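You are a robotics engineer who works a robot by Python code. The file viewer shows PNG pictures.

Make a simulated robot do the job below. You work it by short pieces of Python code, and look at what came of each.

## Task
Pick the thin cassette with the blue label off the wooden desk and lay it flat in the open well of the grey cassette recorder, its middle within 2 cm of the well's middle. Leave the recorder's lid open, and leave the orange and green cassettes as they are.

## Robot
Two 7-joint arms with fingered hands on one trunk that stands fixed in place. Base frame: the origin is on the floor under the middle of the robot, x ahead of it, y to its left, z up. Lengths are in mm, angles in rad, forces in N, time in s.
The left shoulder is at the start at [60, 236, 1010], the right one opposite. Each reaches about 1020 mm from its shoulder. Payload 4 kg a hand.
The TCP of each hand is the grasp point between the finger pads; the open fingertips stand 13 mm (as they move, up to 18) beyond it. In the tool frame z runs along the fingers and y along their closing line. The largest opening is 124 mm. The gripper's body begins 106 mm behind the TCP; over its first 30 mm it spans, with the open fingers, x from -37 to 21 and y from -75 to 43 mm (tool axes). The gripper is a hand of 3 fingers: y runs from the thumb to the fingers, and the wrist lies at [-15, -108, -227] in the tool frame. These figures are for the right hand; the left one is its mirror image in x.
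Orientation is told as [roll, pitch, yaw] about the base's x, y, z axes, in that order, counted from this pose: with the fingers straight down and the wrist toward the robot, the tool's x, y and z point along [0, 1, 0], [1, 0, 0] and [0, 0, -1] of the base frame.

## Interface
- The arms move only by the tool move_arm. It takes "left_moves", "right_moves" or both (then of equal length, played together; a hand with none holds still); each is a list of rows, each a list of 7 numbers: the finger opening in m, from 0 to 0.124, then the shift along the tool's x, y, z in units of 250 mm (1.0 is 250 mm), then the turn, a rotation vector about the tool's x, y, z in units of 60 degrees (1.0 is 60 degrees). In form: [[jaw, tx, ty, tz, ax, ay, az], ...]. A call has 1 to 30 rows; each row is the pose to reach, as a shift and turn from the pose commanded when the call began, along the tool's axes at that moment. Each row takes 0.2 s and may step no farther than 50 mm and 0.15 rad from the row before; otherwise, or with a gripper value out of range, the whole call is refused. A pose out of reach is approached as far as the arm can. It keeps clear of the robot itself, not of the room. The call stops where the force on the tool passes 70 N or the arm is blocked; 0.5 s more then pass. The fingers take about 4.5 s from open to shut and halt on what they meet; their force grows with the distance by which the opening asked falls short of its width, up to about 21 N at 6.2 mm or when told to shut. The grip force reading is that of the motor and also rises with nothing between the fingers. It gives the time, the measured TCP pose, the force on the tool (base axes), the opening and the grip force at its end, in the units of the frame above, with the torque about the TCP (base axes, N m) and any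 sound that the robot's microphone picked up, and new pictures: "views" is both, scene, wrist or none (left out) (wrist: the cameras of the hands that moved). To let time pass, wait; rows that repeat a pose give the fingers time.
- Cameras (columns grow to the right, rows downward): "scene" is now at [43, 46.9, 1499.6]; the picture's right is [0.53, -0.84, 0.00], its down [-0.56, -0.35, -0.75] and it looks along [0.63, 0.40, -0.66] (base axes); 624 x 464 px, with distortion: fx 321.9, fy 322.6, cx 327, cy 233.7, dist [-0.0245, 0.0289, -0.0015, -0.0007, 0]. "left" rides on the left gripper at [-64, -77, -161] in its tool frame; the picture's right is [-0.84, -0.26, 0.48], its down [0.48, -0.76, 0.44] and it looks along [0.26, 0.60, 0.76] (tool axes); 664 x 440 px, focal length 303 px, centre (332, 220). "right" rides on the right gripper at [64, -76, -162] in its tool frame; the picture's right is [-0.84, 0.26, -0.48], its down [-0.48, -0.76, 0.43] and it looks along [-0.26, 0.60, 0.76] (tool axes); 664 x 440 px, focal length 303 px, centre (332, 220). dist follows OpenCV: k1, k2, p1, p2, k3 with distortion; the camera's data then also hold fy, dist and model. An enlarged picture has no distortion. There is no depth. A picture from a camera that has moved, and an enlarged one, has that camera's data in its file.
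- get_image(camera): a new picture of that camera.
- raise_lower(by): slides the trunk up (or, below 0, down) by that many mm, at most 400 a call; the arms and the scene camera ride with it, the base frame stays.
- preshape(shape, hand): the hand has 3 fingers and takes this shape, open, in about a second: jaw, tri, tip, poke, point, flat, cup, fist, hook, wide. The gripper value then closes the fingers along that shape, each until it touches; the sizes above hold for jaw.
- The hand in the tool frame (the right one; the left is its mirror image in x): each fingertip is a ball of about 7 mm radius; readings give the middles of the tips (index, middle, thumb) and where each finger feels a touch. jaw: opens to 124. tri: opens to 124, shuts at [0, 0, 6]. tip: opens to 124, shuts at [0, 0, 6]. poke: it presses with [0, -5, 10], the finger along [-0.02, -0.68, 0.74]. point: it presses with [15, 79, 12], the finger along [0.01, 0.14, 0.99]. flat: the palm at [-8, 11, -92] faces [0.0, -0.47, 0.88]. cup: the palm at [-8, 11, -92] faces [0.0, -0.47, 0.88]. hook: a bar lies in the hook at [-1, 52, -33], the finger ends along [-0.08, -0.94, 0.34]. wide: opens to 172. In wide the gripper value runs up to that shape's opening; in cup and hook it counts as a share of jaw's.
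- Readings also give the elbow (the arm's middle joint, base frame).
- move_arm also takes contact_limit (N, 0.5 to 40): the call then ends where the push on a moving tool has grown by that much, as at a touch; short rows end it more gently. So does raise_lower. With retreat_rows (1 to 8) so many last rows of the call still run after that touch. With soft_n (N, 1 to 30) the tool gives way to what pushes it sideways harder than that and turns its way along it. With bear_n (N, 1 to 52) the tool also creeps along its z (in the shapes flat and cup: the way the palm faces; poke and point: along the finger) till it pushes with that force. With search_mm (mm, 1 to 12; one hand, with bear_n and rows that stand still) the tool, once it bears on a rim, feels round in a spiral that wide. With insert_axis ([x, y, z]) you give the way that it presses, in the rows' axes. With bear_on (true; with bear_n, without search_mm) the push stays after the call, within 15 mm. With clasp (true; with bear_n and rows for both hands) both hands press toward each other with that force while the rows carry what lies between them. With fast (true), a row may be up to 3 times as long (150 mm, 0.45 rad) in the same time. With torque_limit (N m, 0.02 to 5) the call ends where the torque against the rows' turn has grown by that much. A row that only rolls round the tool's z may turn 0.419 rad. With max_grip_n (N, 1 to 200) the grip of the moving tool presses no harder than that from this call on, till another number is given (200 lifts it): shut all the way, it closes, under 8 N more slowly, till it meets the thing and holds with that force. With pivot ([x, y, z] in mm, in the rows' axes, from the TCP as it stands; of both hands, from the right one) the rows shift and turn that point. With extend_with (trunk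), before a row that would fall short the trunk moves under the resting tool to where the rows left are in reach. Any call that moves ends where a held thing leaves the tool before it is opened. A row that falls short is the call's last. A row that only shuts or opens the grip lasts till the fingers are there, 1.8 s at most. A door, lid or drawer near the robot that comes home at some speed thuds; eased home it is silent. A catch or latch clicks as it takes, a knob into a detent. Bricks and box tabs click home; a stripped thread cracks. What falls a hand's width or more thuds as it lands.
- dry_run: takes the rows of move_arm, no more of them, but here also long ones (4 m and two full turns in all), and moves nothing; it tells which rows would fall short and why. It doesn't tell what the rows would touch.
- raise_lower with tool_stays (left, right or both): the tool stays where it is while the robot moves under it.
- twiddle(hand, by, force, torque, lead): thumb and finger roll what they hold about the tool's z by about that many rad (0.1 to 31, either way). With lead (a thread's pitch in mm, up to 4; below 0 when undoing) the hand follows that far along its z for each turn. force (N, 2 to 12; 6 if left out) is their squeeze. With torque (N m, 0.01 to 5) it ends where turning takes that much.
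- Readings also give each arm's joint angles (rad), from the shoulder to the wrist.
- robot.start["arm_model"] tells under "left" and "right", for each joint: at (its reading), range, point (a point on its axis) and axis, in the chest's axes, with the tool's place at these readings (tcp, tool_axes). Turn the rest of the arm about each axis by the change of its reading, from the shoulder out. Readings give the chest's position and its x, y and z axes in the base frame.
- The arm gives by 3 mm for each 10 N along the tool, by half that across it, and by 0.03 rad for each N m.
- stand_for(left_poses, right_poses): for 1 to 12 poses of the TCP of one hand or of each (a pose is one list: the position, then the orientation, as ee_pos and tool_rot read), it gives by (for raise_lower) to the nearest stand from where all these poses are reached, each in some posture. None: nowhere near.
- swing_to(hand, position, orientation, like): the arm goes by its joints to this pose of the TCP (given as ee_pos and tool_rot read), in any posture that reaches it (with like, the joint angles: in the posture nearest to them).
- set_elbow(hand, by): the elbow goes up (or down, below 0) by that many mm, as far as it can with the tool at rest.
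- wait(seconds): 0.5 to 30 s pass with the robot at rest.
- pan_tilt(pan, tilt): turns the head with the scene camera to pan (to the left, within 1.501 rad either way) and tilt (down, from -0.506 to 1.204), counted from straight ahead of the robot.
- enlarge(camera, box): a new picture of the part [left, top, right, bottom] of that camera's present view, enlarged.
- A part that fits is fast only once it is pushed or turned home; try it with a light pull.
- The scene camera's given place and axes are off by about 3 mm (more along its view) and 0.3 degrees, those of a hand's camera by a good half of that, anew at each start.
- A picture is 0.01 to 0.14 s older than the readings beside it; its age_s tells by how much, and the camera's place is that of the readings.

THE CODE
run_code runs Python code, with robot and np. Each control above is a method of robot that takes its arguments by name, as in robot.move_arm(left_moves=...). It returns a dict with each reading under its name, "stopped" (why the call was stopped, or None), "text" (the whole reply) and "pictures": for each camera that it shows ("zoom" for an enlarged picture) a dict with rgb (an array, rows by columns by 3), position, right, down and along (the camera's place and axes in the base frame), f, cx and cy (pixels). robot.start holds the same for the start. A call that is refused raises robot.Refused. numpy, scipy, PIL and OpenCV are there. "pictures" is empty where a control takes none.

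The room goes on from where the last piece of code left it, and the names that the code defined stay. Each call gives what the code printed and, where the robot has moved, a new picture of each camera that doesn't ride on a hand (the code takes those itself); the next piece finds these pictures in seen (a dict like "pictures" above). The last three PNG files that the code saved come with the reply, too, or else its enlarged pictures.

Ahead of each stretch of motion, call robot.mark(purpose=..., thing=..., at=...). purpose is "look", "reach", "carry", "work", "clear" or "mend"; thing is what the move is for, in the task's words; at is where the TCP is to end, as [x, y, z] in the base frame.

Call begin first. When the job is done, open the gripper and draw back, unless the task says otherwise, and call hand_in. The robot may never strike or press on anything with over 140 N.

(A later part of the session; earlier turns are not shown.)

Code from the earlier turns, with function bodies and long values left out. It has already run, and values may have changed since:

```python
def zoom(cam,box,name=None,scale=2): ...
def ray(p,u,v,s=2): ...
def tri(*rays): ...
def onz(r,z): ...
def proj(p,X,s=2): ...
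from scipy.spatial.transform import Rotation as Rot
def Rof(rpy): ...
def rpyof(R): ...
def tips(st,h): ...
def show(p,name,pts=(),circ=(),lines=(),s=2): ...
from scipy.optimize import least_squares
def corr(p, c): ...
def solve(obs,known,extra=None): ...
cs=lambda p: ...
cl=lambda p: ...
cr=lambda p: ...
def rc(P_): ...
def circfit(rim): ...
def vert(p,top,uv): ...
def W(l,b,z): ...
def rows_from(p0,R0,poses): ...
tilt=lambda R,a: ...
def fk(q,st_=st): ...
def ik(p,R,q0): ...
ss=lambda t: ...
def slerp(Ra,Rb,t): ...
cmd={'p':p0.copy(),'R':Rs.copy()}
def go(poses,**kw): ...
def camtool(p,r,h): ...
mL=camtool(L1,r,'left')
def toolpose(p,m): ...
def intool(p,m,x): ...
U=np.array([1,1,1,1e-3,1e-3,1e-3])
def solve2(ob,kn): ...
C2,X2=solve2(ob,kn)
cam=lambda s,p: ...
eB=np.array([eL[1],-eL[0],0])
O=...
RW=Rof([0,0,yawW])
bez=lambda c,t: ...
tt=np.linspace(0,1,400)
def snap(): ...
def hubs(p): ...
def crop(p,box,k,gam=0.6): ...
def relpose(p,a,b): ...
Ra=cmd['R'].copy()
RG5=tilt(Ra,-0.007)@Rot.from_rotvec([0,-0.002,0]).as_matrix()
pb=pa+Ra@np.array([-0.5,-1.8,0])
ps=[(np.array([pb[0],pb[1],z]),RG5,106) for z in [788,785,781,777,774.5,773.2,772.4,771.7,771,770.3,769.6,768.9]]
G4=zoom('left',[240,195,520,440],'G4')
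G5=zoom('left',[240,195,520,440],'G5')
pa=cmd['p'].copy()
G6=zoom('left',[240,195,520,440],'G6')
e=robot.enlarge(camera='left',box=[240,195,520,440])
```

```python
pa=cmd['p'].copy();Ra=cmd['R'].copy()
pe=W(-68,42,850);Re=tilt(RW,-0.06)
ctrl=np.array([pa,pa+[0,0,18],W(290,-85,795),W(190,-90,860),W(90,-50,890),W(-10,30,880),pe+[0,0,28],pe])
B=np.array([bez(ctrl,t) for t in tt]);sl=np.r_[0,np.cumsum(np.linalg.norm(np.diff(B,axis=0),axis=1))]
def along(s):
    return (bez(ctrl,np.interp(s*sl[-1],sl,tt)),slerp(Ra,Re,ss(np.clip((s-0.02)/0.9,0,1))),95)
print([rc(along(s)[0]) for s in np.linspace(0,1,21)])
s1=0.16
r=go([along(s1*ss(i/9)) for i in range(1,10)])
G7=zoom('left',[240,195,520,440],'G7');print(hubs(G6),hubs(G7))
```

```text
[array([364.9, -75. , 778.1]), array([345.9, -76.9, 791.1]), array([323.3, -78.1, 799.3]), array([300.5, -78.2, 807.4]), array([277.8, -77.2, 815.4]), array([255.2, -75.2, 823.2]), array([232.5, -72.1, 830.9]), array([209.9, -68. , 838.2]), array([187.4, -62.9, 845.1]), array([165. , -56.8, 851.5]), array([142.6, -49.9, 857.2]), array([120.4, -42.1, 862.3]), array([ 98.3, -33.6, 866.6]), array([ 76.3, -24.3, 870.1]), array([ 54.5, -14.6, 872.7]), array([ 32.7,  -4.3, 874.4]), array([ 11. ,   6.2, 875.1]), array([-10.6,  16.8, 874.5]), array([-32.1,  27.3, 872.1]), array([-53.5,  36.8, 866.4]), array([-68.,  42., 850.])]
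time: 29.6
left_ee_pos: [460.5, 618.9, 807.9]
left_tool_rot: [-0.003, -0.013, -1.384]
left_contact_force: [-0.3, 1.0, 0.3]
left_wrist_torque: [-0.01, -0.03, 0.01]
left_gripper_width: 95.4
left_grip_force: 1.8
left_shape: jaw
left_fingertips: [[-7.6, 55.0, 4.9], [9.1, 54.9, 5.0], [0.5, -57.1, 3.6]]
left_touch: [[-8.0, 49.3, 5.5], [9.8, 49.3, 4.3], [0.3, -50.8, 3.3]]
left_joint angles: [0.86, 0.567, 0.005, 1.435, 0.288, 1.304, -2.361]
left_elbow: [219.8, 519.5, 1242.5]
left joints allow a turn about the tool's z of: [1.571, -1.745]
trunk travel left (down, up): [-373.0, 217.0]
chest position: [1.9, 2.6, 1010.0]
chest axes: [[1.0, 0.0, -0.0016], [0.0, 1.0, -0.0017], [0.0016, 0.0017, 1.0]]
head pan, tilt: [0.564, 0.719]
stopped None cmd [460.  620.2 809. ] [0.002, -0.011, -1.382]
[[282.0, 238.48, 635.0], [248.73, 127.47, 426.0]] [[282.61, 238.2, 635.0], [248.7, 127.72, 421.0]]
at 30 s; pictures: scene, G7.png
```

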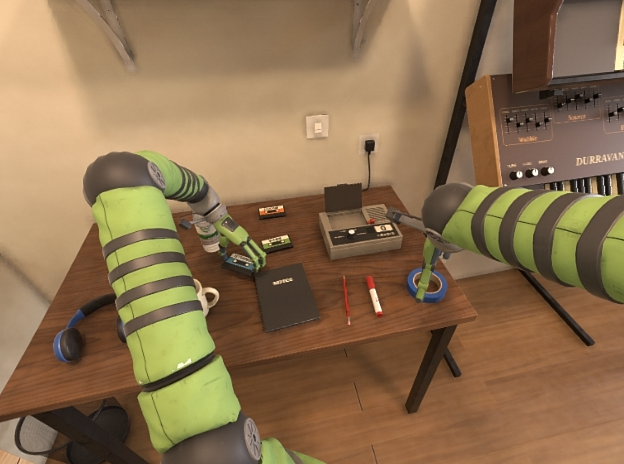

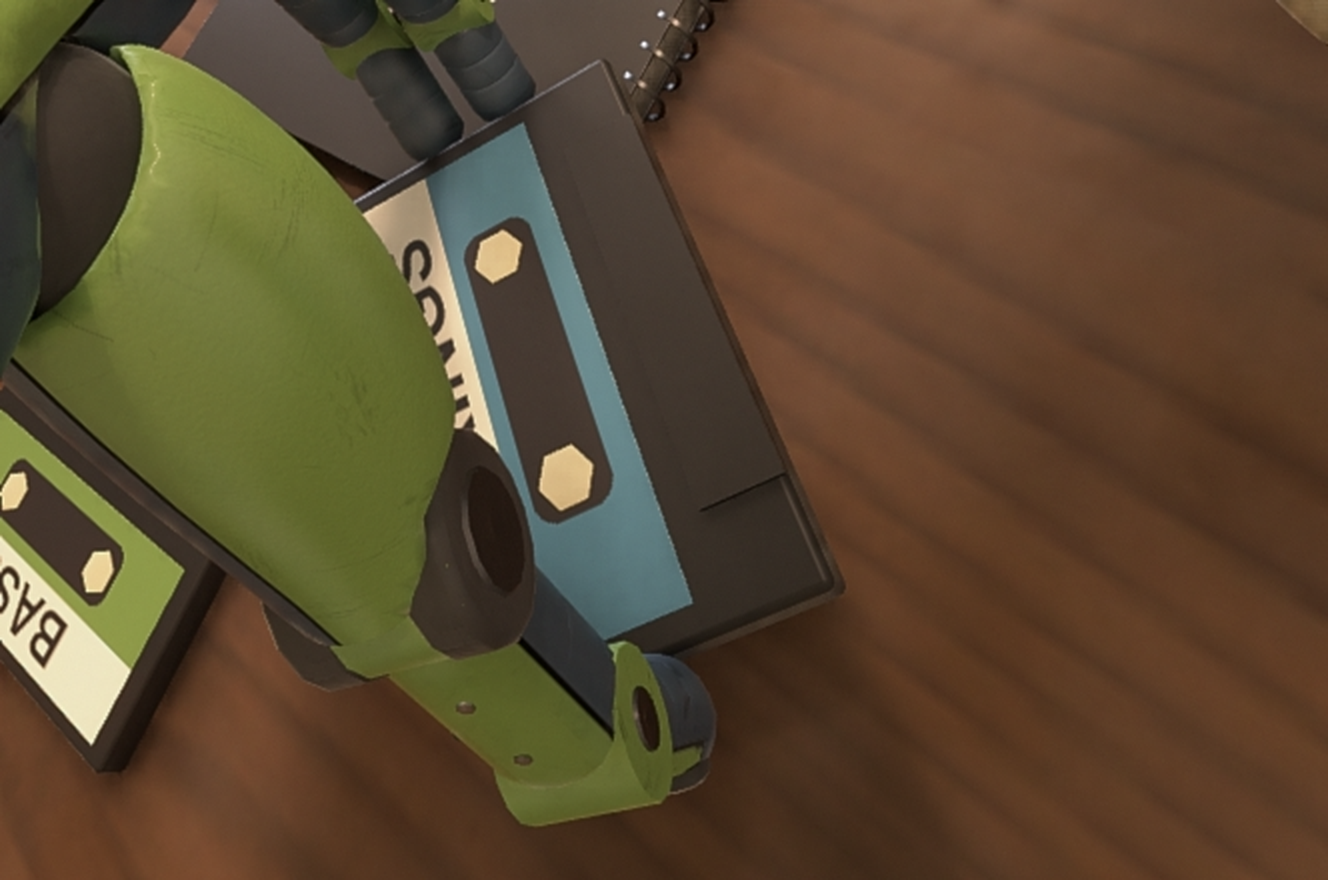

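```python
N=24
r=go([along(s1+(1-s1)*ss(i/N)) for i in range(1,N+1)])
G8=zoom('left',[240,195,520,440]);print(hubs(G7),hubs(G8))
G9=zoom('left',[200,150,560,440],'G9');H1=zoom('scene',[310,178,400,246],'H1');J1=zoom('right',[0,0,190,126],'J1')
```

```text
time: 34.8
left_ee_pos: [803.5, 447.7, 850.3]
left_tool_rot: [0.001, -0.058, -0.782]
left_contact_force: [0.6, -0.5, -0.5]
left_wrist_torque: [0.01, 0.01, -0.02]
left_gripper_width: 95.4
left_grip_force: 1.8
left_shape: jaw
left_fingertips: [[-7.6, 55.0, 4.9], [9.1, 54.9, 5.0], [0.5, -57.1, 3.6]]
left_touch: [[-8.3, 49.0, 4.9], [9.5, 48.4, 3.6], [0.1, -51.0, 3.1]]
left_joint angles: [0.379, 0.946, -0.003, 0.827, 0.398, 1.007, -1.405]
left_elbow: [380.7, 422.8, 1154.0]
left joints allow a turn about the tool's z of: [0.175, -1.396]
trunk travel left (down, up): [-373.0, 217.0]
chest position: [2.7, 0.9, 1010.1]
chest axes: [[1.0, 0.0, -0.0023], [0.0, 1.0, -0.0013], [0.0023, 0.0013, 1.0]]
head pan, tilt: [0.564, 0.719]
stopped None cmd [802.5 448.  850. ] [-0.0, -0.06, -0.784]
[[282.61, 238.2, 635.0], [248.7, 127.72, 421.0]] [[282.7, 238.32, 634.0], [248.81, 127.73, 428.0]]
at 35 s; pictures: scene, G9.png, H1.png, J1.png
```

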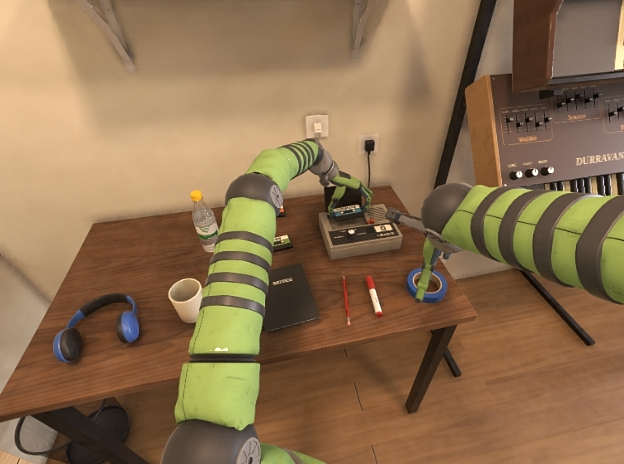

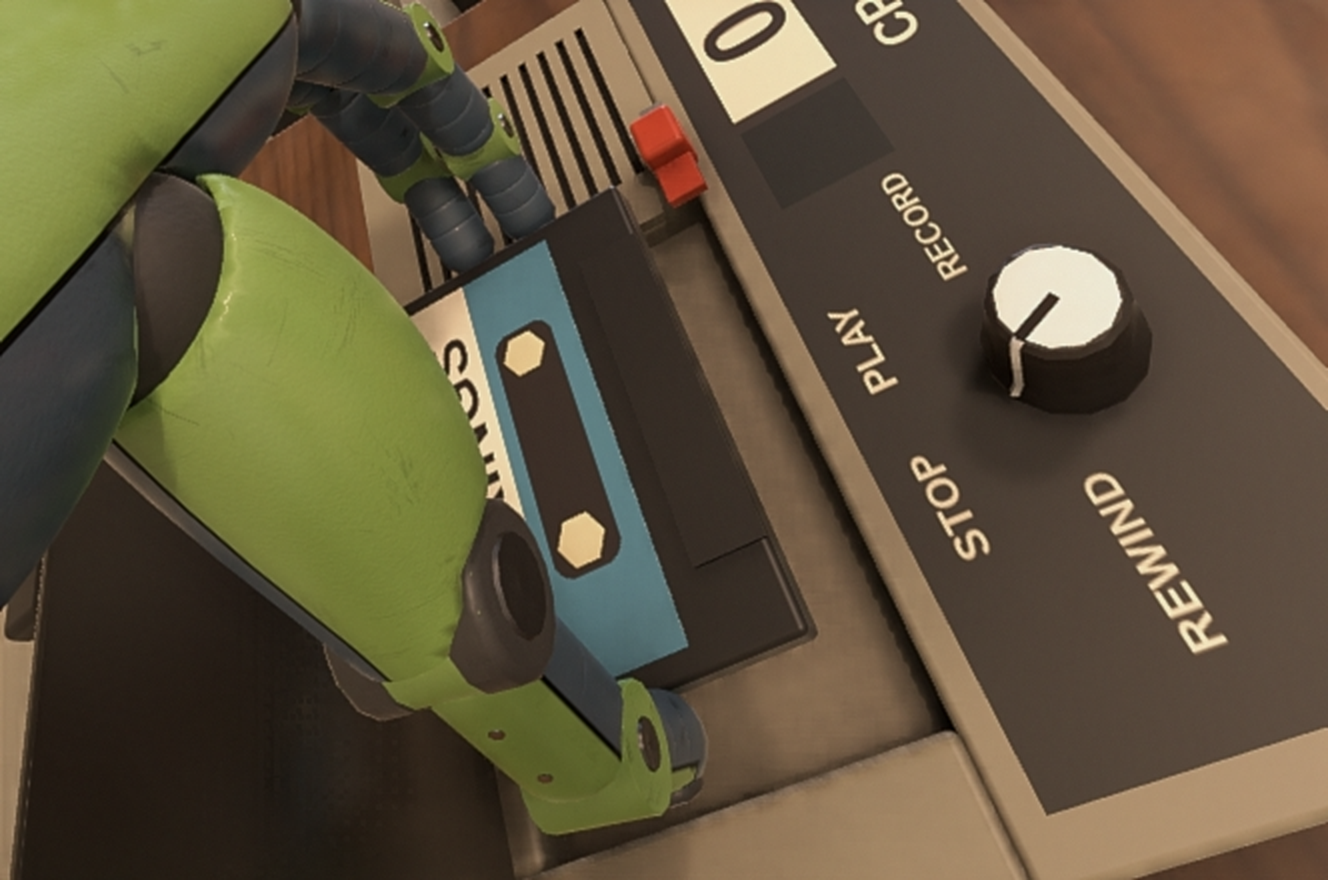

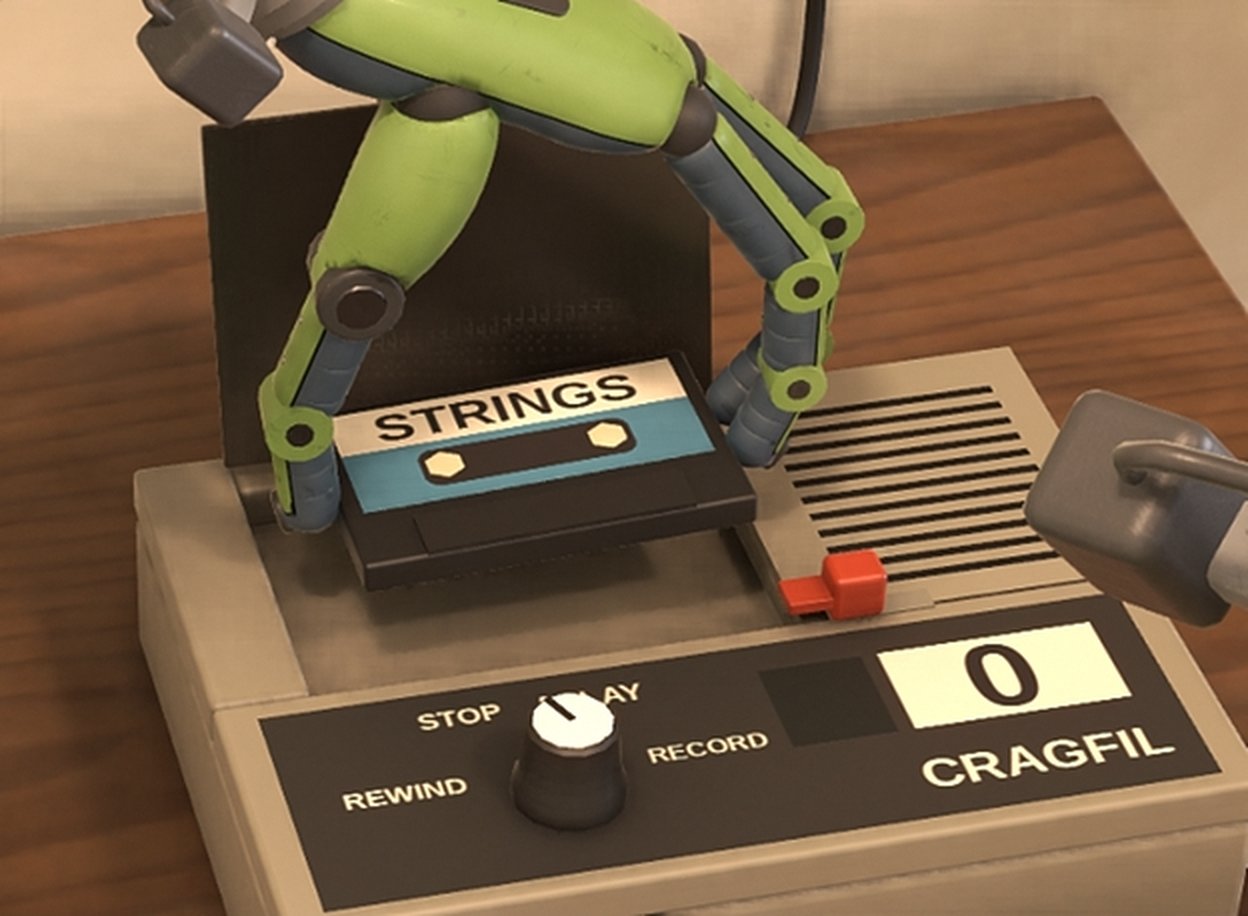

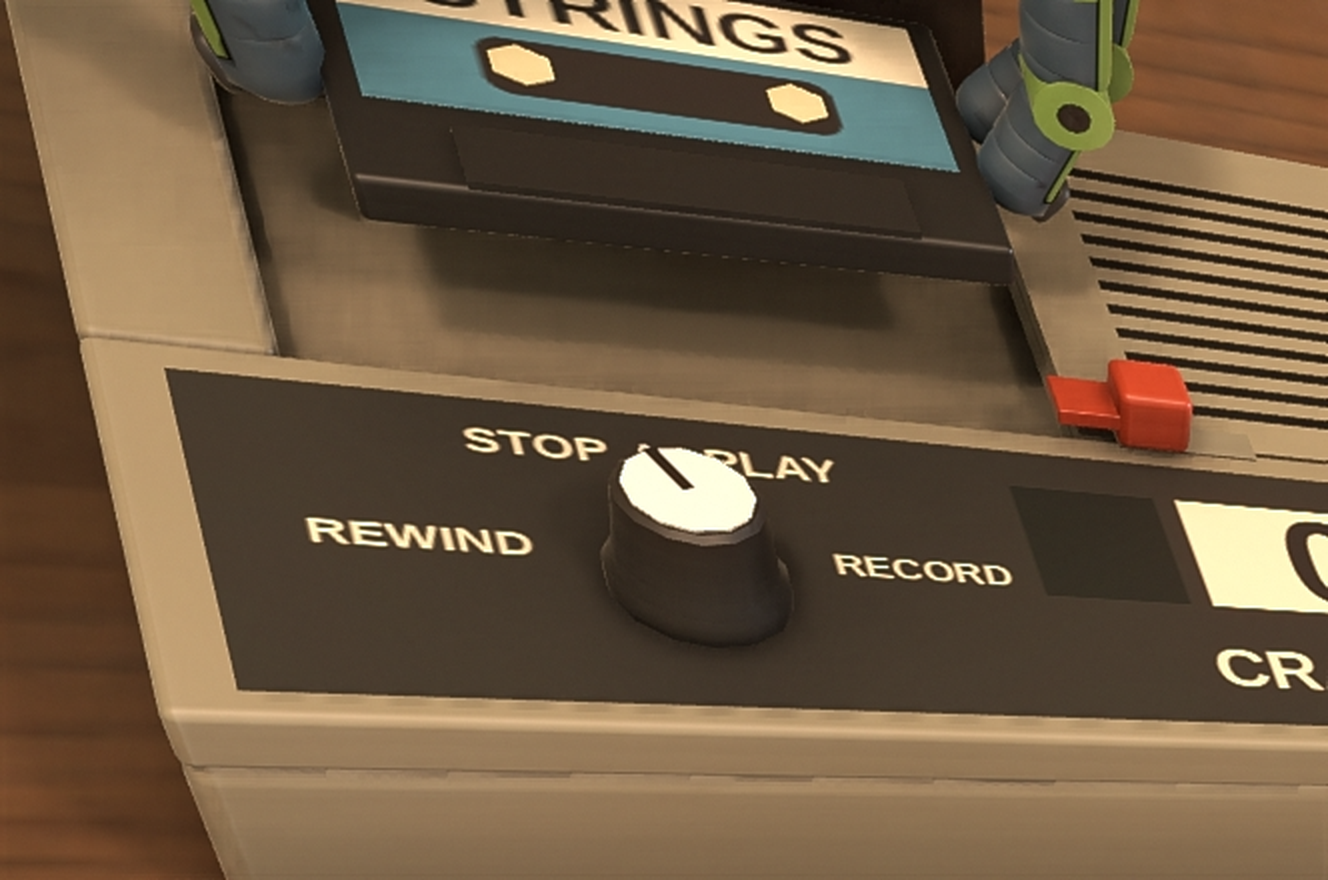

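```python
def register(p,c,ptsuv):
    def res(x):
        q=corr(p,C2[c]+x*U);r_=list(x/np.array([1.2,1.2,1.2,2,2,2]))
        for Y,uv in ptsuv:
            o,d=ray(q,*uv);v=Y-o;r_+=list((v-d*(v@d))/0.3)
        return r_
    s=least_squares(res,np.zeros(6));print(c,s.x,round(s.cost,1));return corr(p,C2[c]+s.x*U)
qs=register(H1,'s',[(X2['panelTL'],(257,719)),(X2['dispTL'],(876,653)),(X2['panelBL'],(325,912)),(X2['knobtop'],(573,720)),(X2['latch_tip_back'],(779,581))])
qr=register(J1,'r',[(X2['panelTL'],(165,368)),(X2['dispTL'],(1173,500)),(X2['panelBL'],(237,689)),(X2['knobtop'],(688,490)),(X2['latch_tip_back'],(1046,376))])
ql=register(G9,'l',[(X2['panelTL'],(1047,816)),(X2['dispTL'],(733,124)),(X2['knobtop'],(1057,297)),(X2['latch_tip_back'],(671,202))])
F={'hubL':[(444,465),(521,65),(581,541)],'hubR':[(608,435),(797,103),(523,353)],'labBL':[(362,513),(361,96),(689,647)],'labBR':[(715,449),(960,172),(546,240)]}
Y={}
for k,v in F.items():
    Y[k],e=tri(*[ray(q,*uv) for q,uv in zip((qs,qr,ql),v)]);print(k,rc(Y[k]),e)
Y['labTR'],e=tri(ray(qs,667,359),ray(qr,906,28));print('labTR',rc(Y['labTR']),e)
print('FLcorner',rc(tri(ray(qs,362,568),ray(qr,355,177),ray(ql,808,630))[0]),'FR',rc(tri(ray(qs,756,495),ray(qr,1013,252),ray(ql,616,186))[0]))
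print('IP pin',rc(tri(ray(qs,299,434),ray(ql,650,743))[0]))
print('well FL',rc(onz(ray(ql,950,730),819)),'left edge',rc(onz(ray(ql,560,868),819)),'floor FR',rc(onz(ray(ql,703,220),807.4)),rc(onz(ray(ql,652,246),807.4)))
def onb(r_,b):
    o,d=r_;t=(b-(o-O)@eB)/(d@eB);return o+t*d
print('thumb nail',rc(onb(ray(qs,270,500),40)),rc(onb(ray(qs,284,529),38)),rc(onb(ray(qr,192,35),42)),'thumb bottom',rc(onb(ray(qs,312,531),40)))
print('TCP',rc(np.array(r['left_ee_pos'])),rc(toolpose(G9,mL)[0]),[rc(t) for t in tips(r,'left')])
```

```text
s [-0.4 -0.  -0.4  0.2  0.2  1.1] 2.1
r [0.3 0.1 0.1 0.1 0.8 0.1] 0.3
l [-0.6  0.  -0.8  0.2  0.1  0.2] 2.0
hubL [-45.2  45.3 847.9] [0.2 0.3 0. ]
hubR [-87.3  45.8 849.6] [0.2 0.2 0. ]
labBL [-21.2  31.9 846.9] [0.2 0.1 0.2]
labBR [-111.3   32.7  850.5] [0.2 0.3 0.3]
labTR [-110.9   72.7  850.4] [0.4 0.4]
FLcorner [-17.   12.3 846. ] FR [-115.8   13.2  849.9]
IP pin [ -5.6  33.6 872.4]
well FL [ -1.    1.6 819. ] left edge [ -0.9  79.  819. ] floor FR [-125.8    3.4  807.4] [-126.2   18.7  807.4]
thumb nail [  0.3  40.  848.5] [ -2.8  38.  840.5] [ -0.9  42.  845.7] thumb bottom [-10.3  40.  837. ]
TCP [-68.9  42.5 850.3] [-68.2  43.3 850.1] [array([-124.1,   35. ,  848.6]), array([-124. ,   51.7,  848.5]), array([-12.1,  42.8, 843.4])]
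at 35 s; pictures: none, as the robot has not moved
```

```python
Yc=W(-66.3,43.8,848.7);c_tool=cmd['R'].T@(Yc-cmd['p']);print(c_tool)
Rt=tilt(RW,-0.137)
pt=W(-70.3,43.3,0)-Rt@c_tool;pt[2]=826.6;print(rc(pt))
pa=cmd['p'].copy();Ra=cmd['R'].copy();ps=[]
for t,z in zip([.15,.45,.75,.95,1,1,1,1,1,1],[848.5,845.5,842,838.5,835,832,829.7,828.2,827.2,826.6]):
    p=pa+(pt-pa)*t;p[2]=z;ps.append((p,slerp(Ra,Rt,t),95))
robot.mark(purpose='carry',thing='cassette with the blue label',at=pt.tolist())
r=go(ps,contact_limit=2.5)
G10=zoom('left',[200,150,560,440],'G10');H2=zoom('scene',[310,178,400,246],'H2');J2=zoom('right',[0,0,190,126],'J2')
```

```text
[ 1.8 -1.8  1.2]
[-71.9  41.5 826.6]
time: 37.3
left_ee_pos: [805.4, 444.4, 826.5]
left_tool_rot: [0.002, -0.134, -0.781]
left_contact_force: [0.2, 0.1, -0.8]
left_wrist_torque: [0.01, 0.04, 0.03]
left_gripper_width: 95.4
left_grip_force: 1.7
left_shape: jaw
left_fingertips: [[-7.6, 55.0, 4.9], [9.1, 54.9, 5.0], [0.5, -57.1, 3.6]]
left_touch: [[-8.3, 48.4, 5.4], [9.4, 49.1, 3.8], [-0.4, -51.4, 2.9]]
left_joint angles: [0.424, 0.955, 0.03, 0.887, 0.489, 0.944, -1.513]
left_elbow: [377.5, 434.9, 1146.7]
left joints allow a turn about the tool's z of: [0.349, -1.396]
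trunk travel left (down, up): [-373.0, 217.0]
chest position: [2.7, 0.9, 1009.7]
chest axes: [[1.0, 0.0, -0.0023], [0.0, 1.0, -0.0013], [0.0023, 0.0013, 1.0]]
head pan, tilt: [0.564, 0.719]
stopped None cmd [804.9 444.9 826.6] [0.0, -0.137, -0.784]
at 37 s; pictures: scene, G10.png, H2.png, J2.png
```

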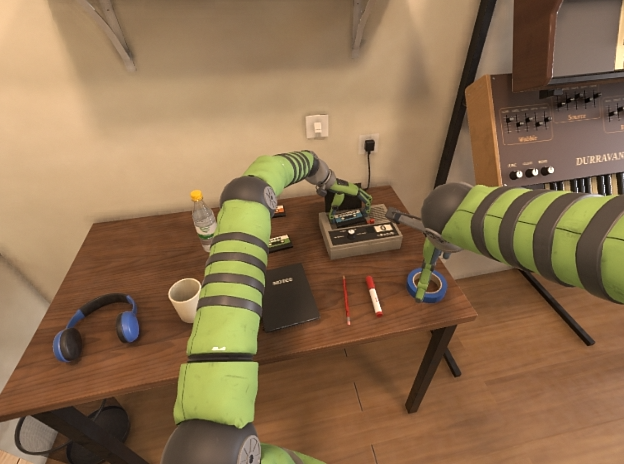

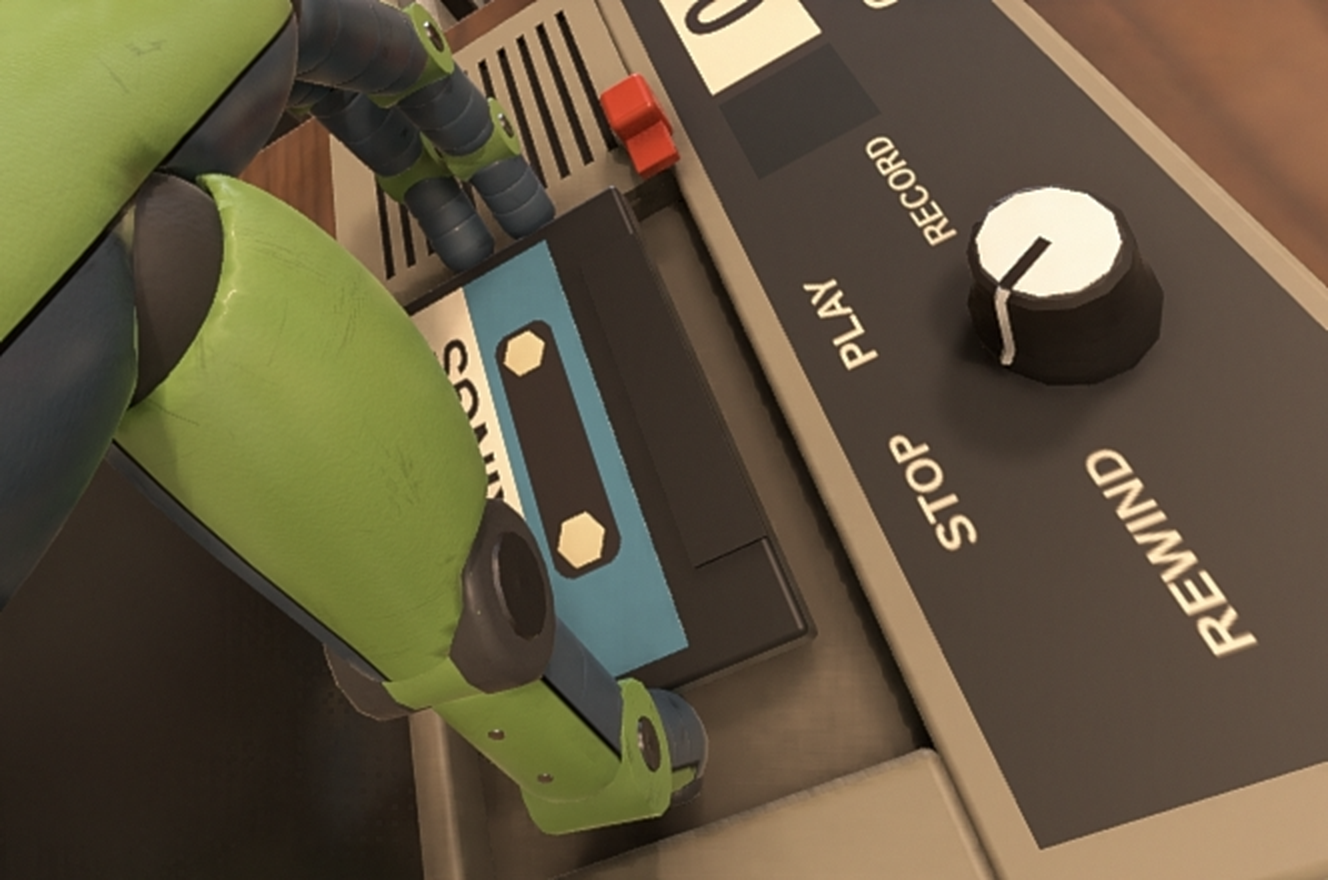

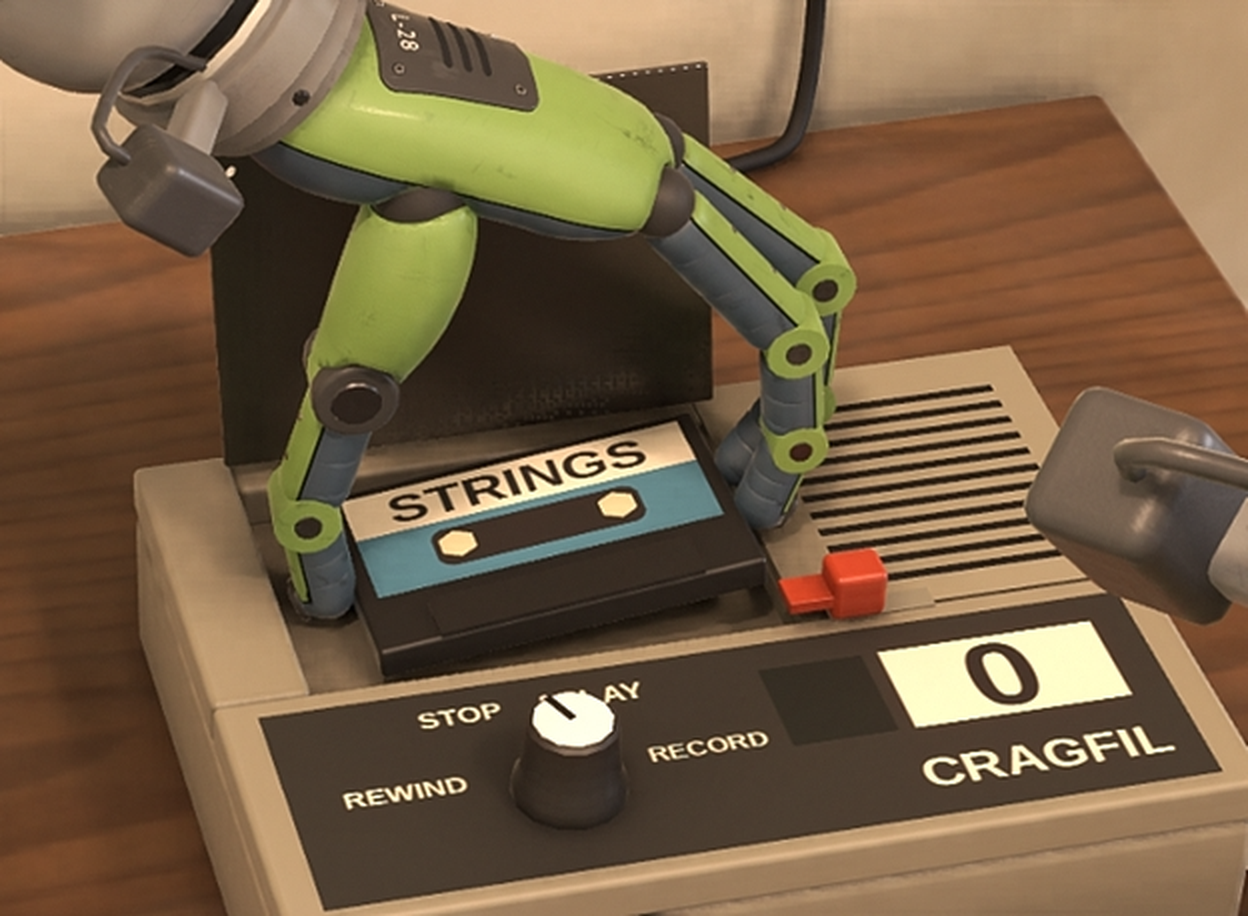

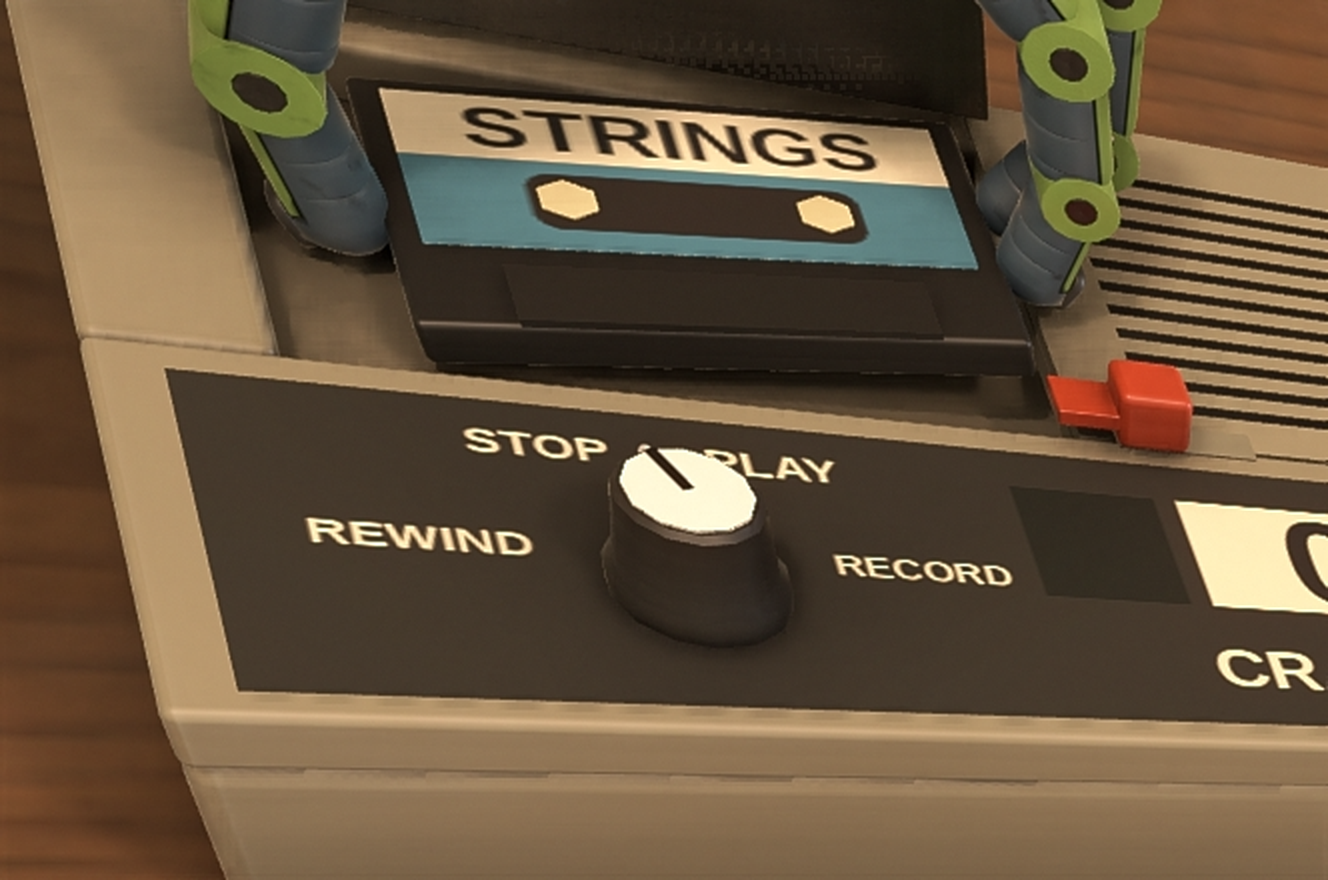

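```python
a=rc(tri(ray(qs,379,598),ray(qr,423,243))[0]);b=rc(tri(ray(qs,724,513),ray(qr,978,268))[0]);print(a,b)
robot.mark(purpose='clear',thing='cassette with the blue label',at=cmd['p'].tolist())
r=go([(cmd['p'],cmd['R'],103)])
G11=zoom('left',[200,150,560,440],'G11');H3=zoom('scene',[310,178,400,246],'H3');J3=zoom('right',[0,0,190,126],'J3')
```

```text
[-25.3  30.4 820.5] [-114.5   31.7  830.7]
time: 38.4
left_ee_pos: [805.4, 444.4, 826.5]
left_tool_rot: [0.002, -0.134, -0.781]
left_contact_force: [0.0, 0.6, 0.3]
left_mean force: [0.04, -0.03, 0.11]
left_wrist_torque: [0.02, -0.02, 0.02]
left_gripper_width: 99.2
left_grip_force: 0.1
left_shape: jaw
left_fingertips: [[-7.5, 57.5, 5.2], [8.5, 59.3, 5.1], [0.1, -59.6, 3.6]]
left_joint angles: [0.424, 0.956, 0.03, 0.887, 0.489, 0.944, -1.513]
left_elbow: [377.5, 434.9, 1146.7]
left joints allow a turn about the tool's z of: [0.349, -1.396]
trunk travel left (down, up): [-373.0, 217.0]
chest position: [2.7, 0.9, 1009.7]
chest axes: [[1.0, 0.0, -0.0023], [0.0, 1.0, -0.0013], [0.0023, 0.0013, 1.0]]
head pan, tilt: [0.564, 0.719]
stopped None cmd [804.9 444.9 826.6] [0.0, -0.137, -0.784]
at 38 s; pictures: scene, G11.png, H3.png, J3.png
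```

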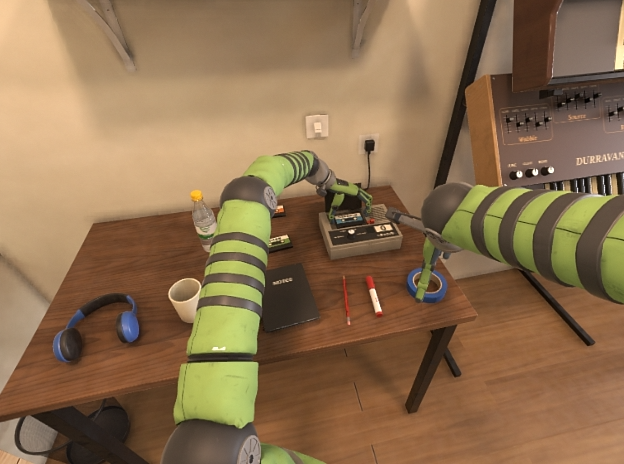

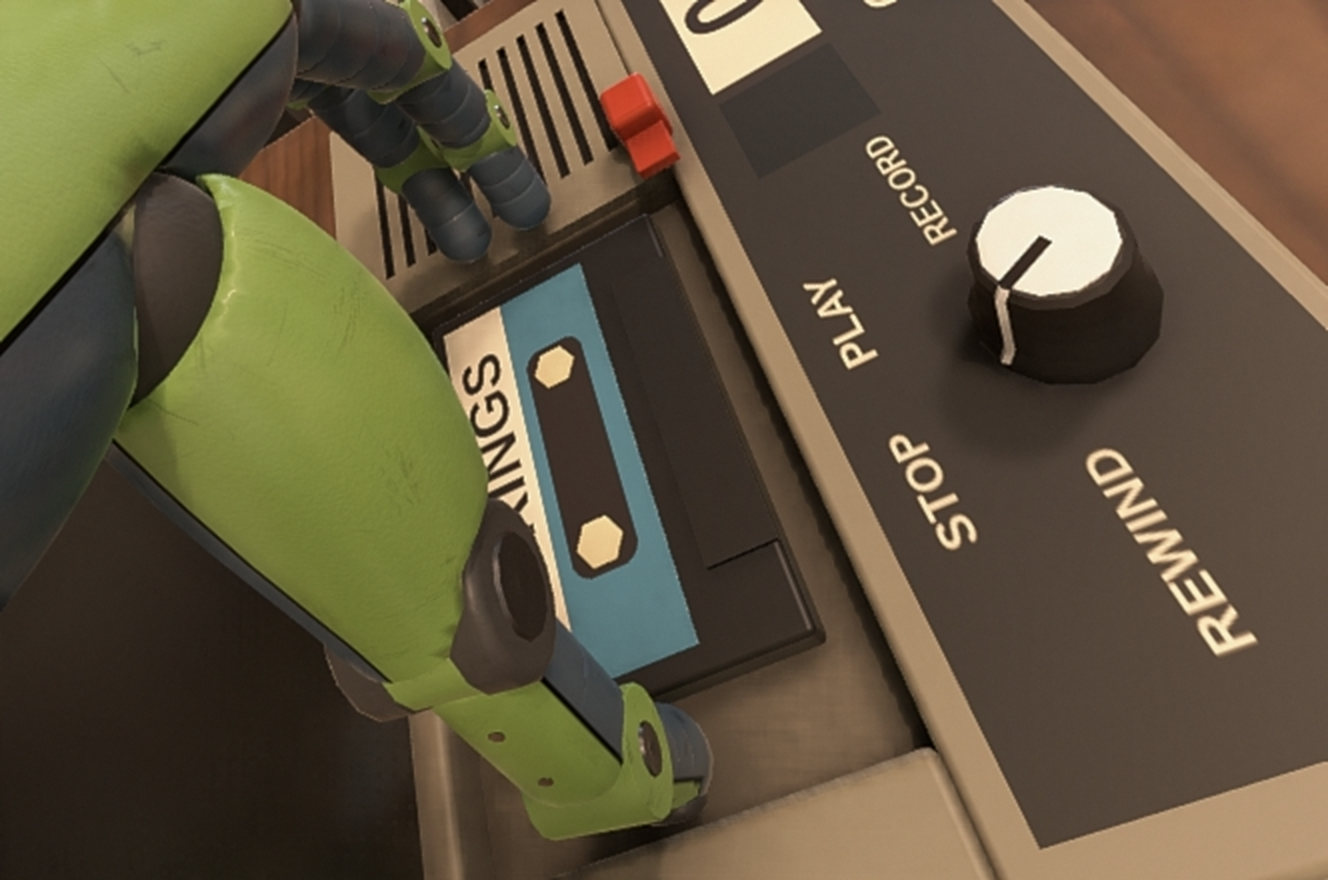

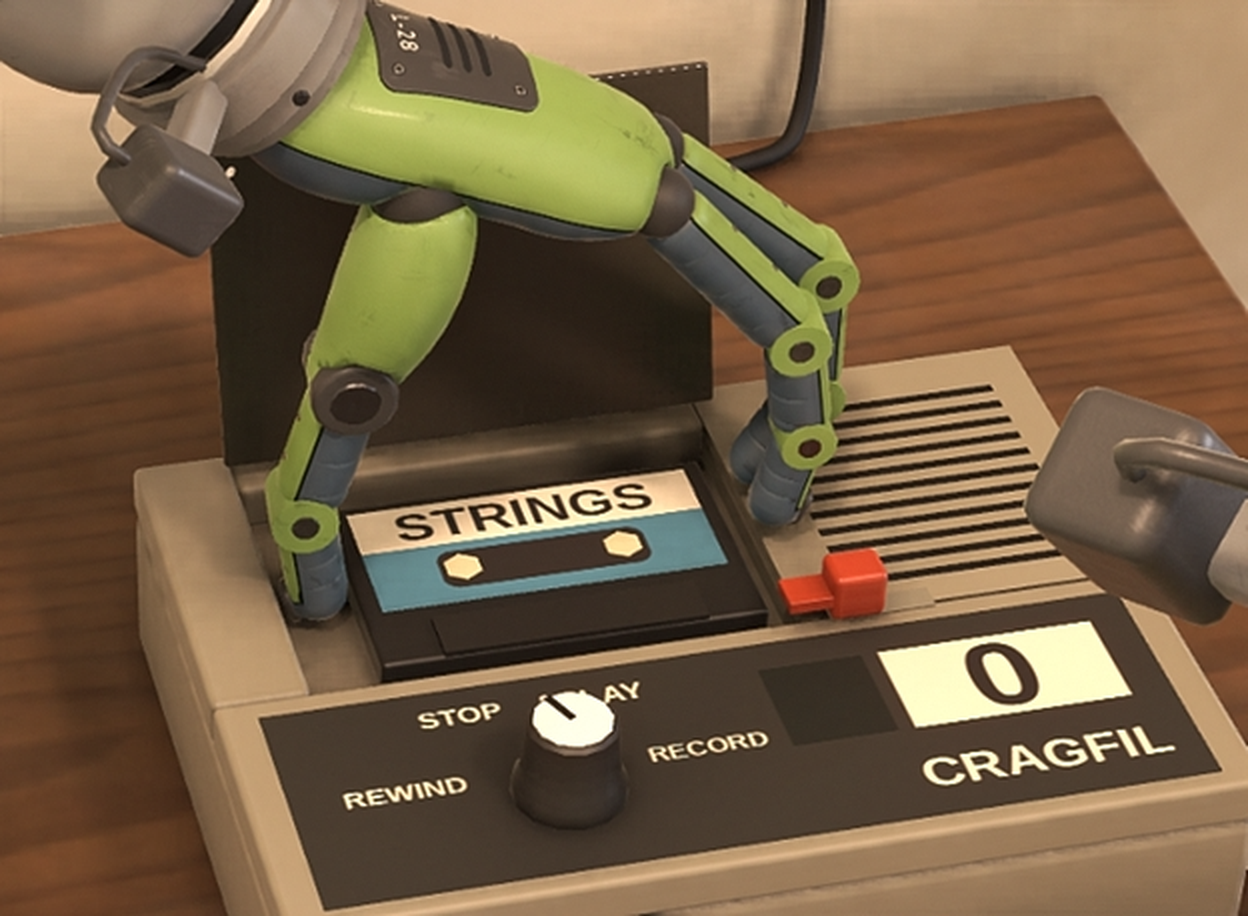

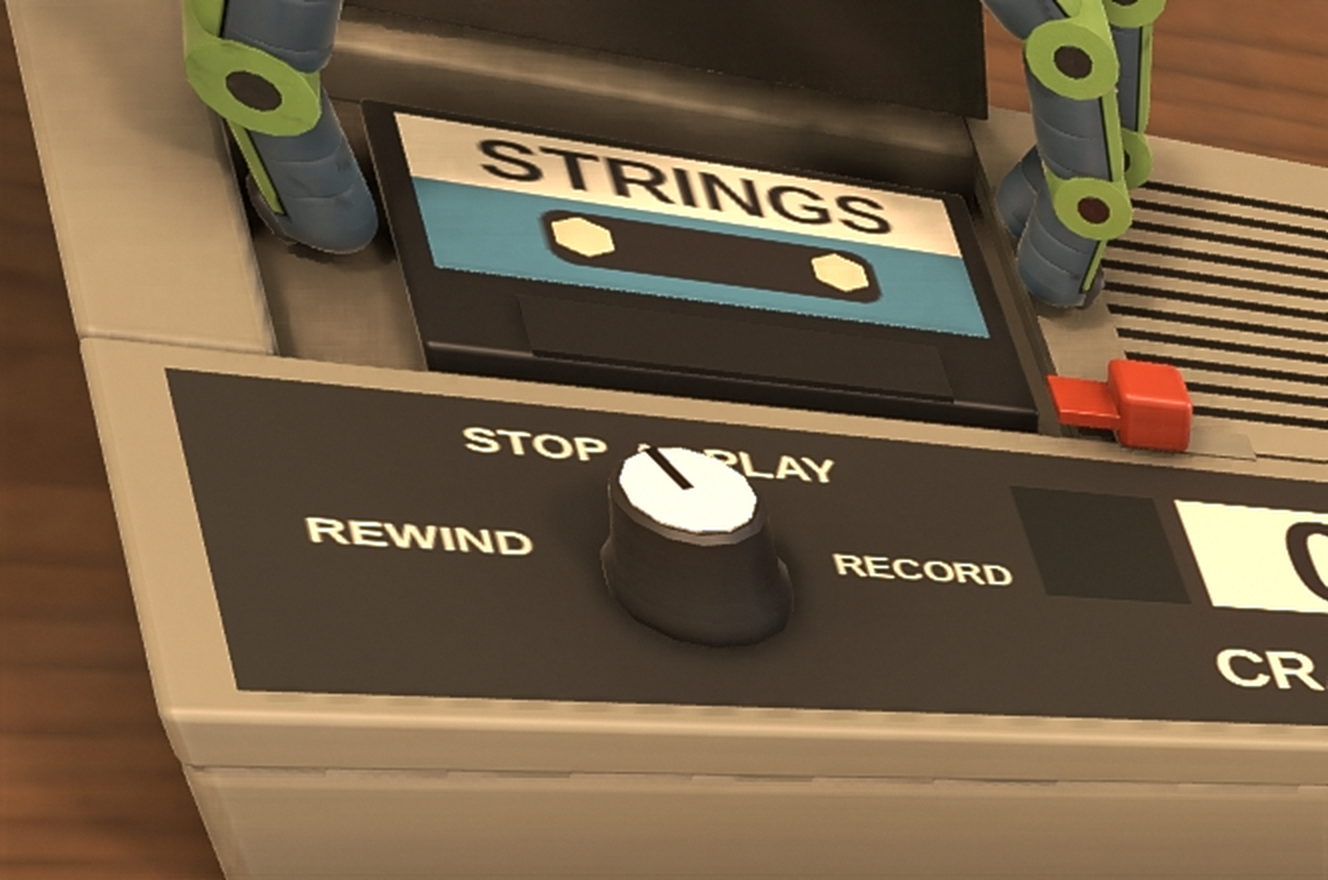

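```python
pa=cmd['p'].copy();Ra=cmd['R'].copy();pz=W(0,-50,970)
robot.mark(purpose='clear',thing='cassette with the blue label',at=pz.tolist())
ps=[(pa+[0,0,z],Ra,103) for z in (3,10,21,35)]
c2=np.array([pa+[0,0,35],pa+[0,0,100],pz])
for t in (.13,.28,.44,.6,.74,.86,.95,1): ps.append((bez(c2,t),Ra,103 if t<.2 else 124))
r=go(ps)
H4=zoom('scene',[310,178,400,246],'H4');J4=zoom('right',[0,0,190,126],'J4');G12=robot.get_image(camera='left')['pictures']['left'];show(cam('l',G12),'G12',[W(-63,42,816)])
```

```text
time: 41.3
left_ee_pos: [689.5, 430.3, 970.4]
left_tool_rot: [0.004, -0.136, -0.781]
left_contact_force: [0.9, -0.8, -0.7]
left_wrist_torque: [-0.01, -0.01, 0.02]
left_gripper_width: 119.5
left_grip_force: 0.1
left_shape: jaw
left_fingertips: [[-7.5, 68.7, 5.4], [9.1, 69.6, 4.3], [0.3, -68.6, 2.5]]
left_joint angles: [0.428, 0.478, 0.054, 1.389, 0.489, 0.908, -1.501]
left_elbow: [258.0, 434.2, 1294.2]
left joints allow a turn about the tool's z of: [1.396, -2.094]
trunk travel left (down, up): [-373.0, 217.0]
chest position: [2.2, 0.8, 1009.7]
chest axes: [[1.0, -0.0001, -0.0018], [0.0001, 1.0, -0.0012], [0.0018, 0.0012, 1.0]]
head pan, tilt: [0.564, 0.719]
stopped None cmd [689.4 430.9 970. ] [0.0, -0.137, -0.784]
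at 41 s; pictures: scene, H4.png, J4.png, G12.png
```

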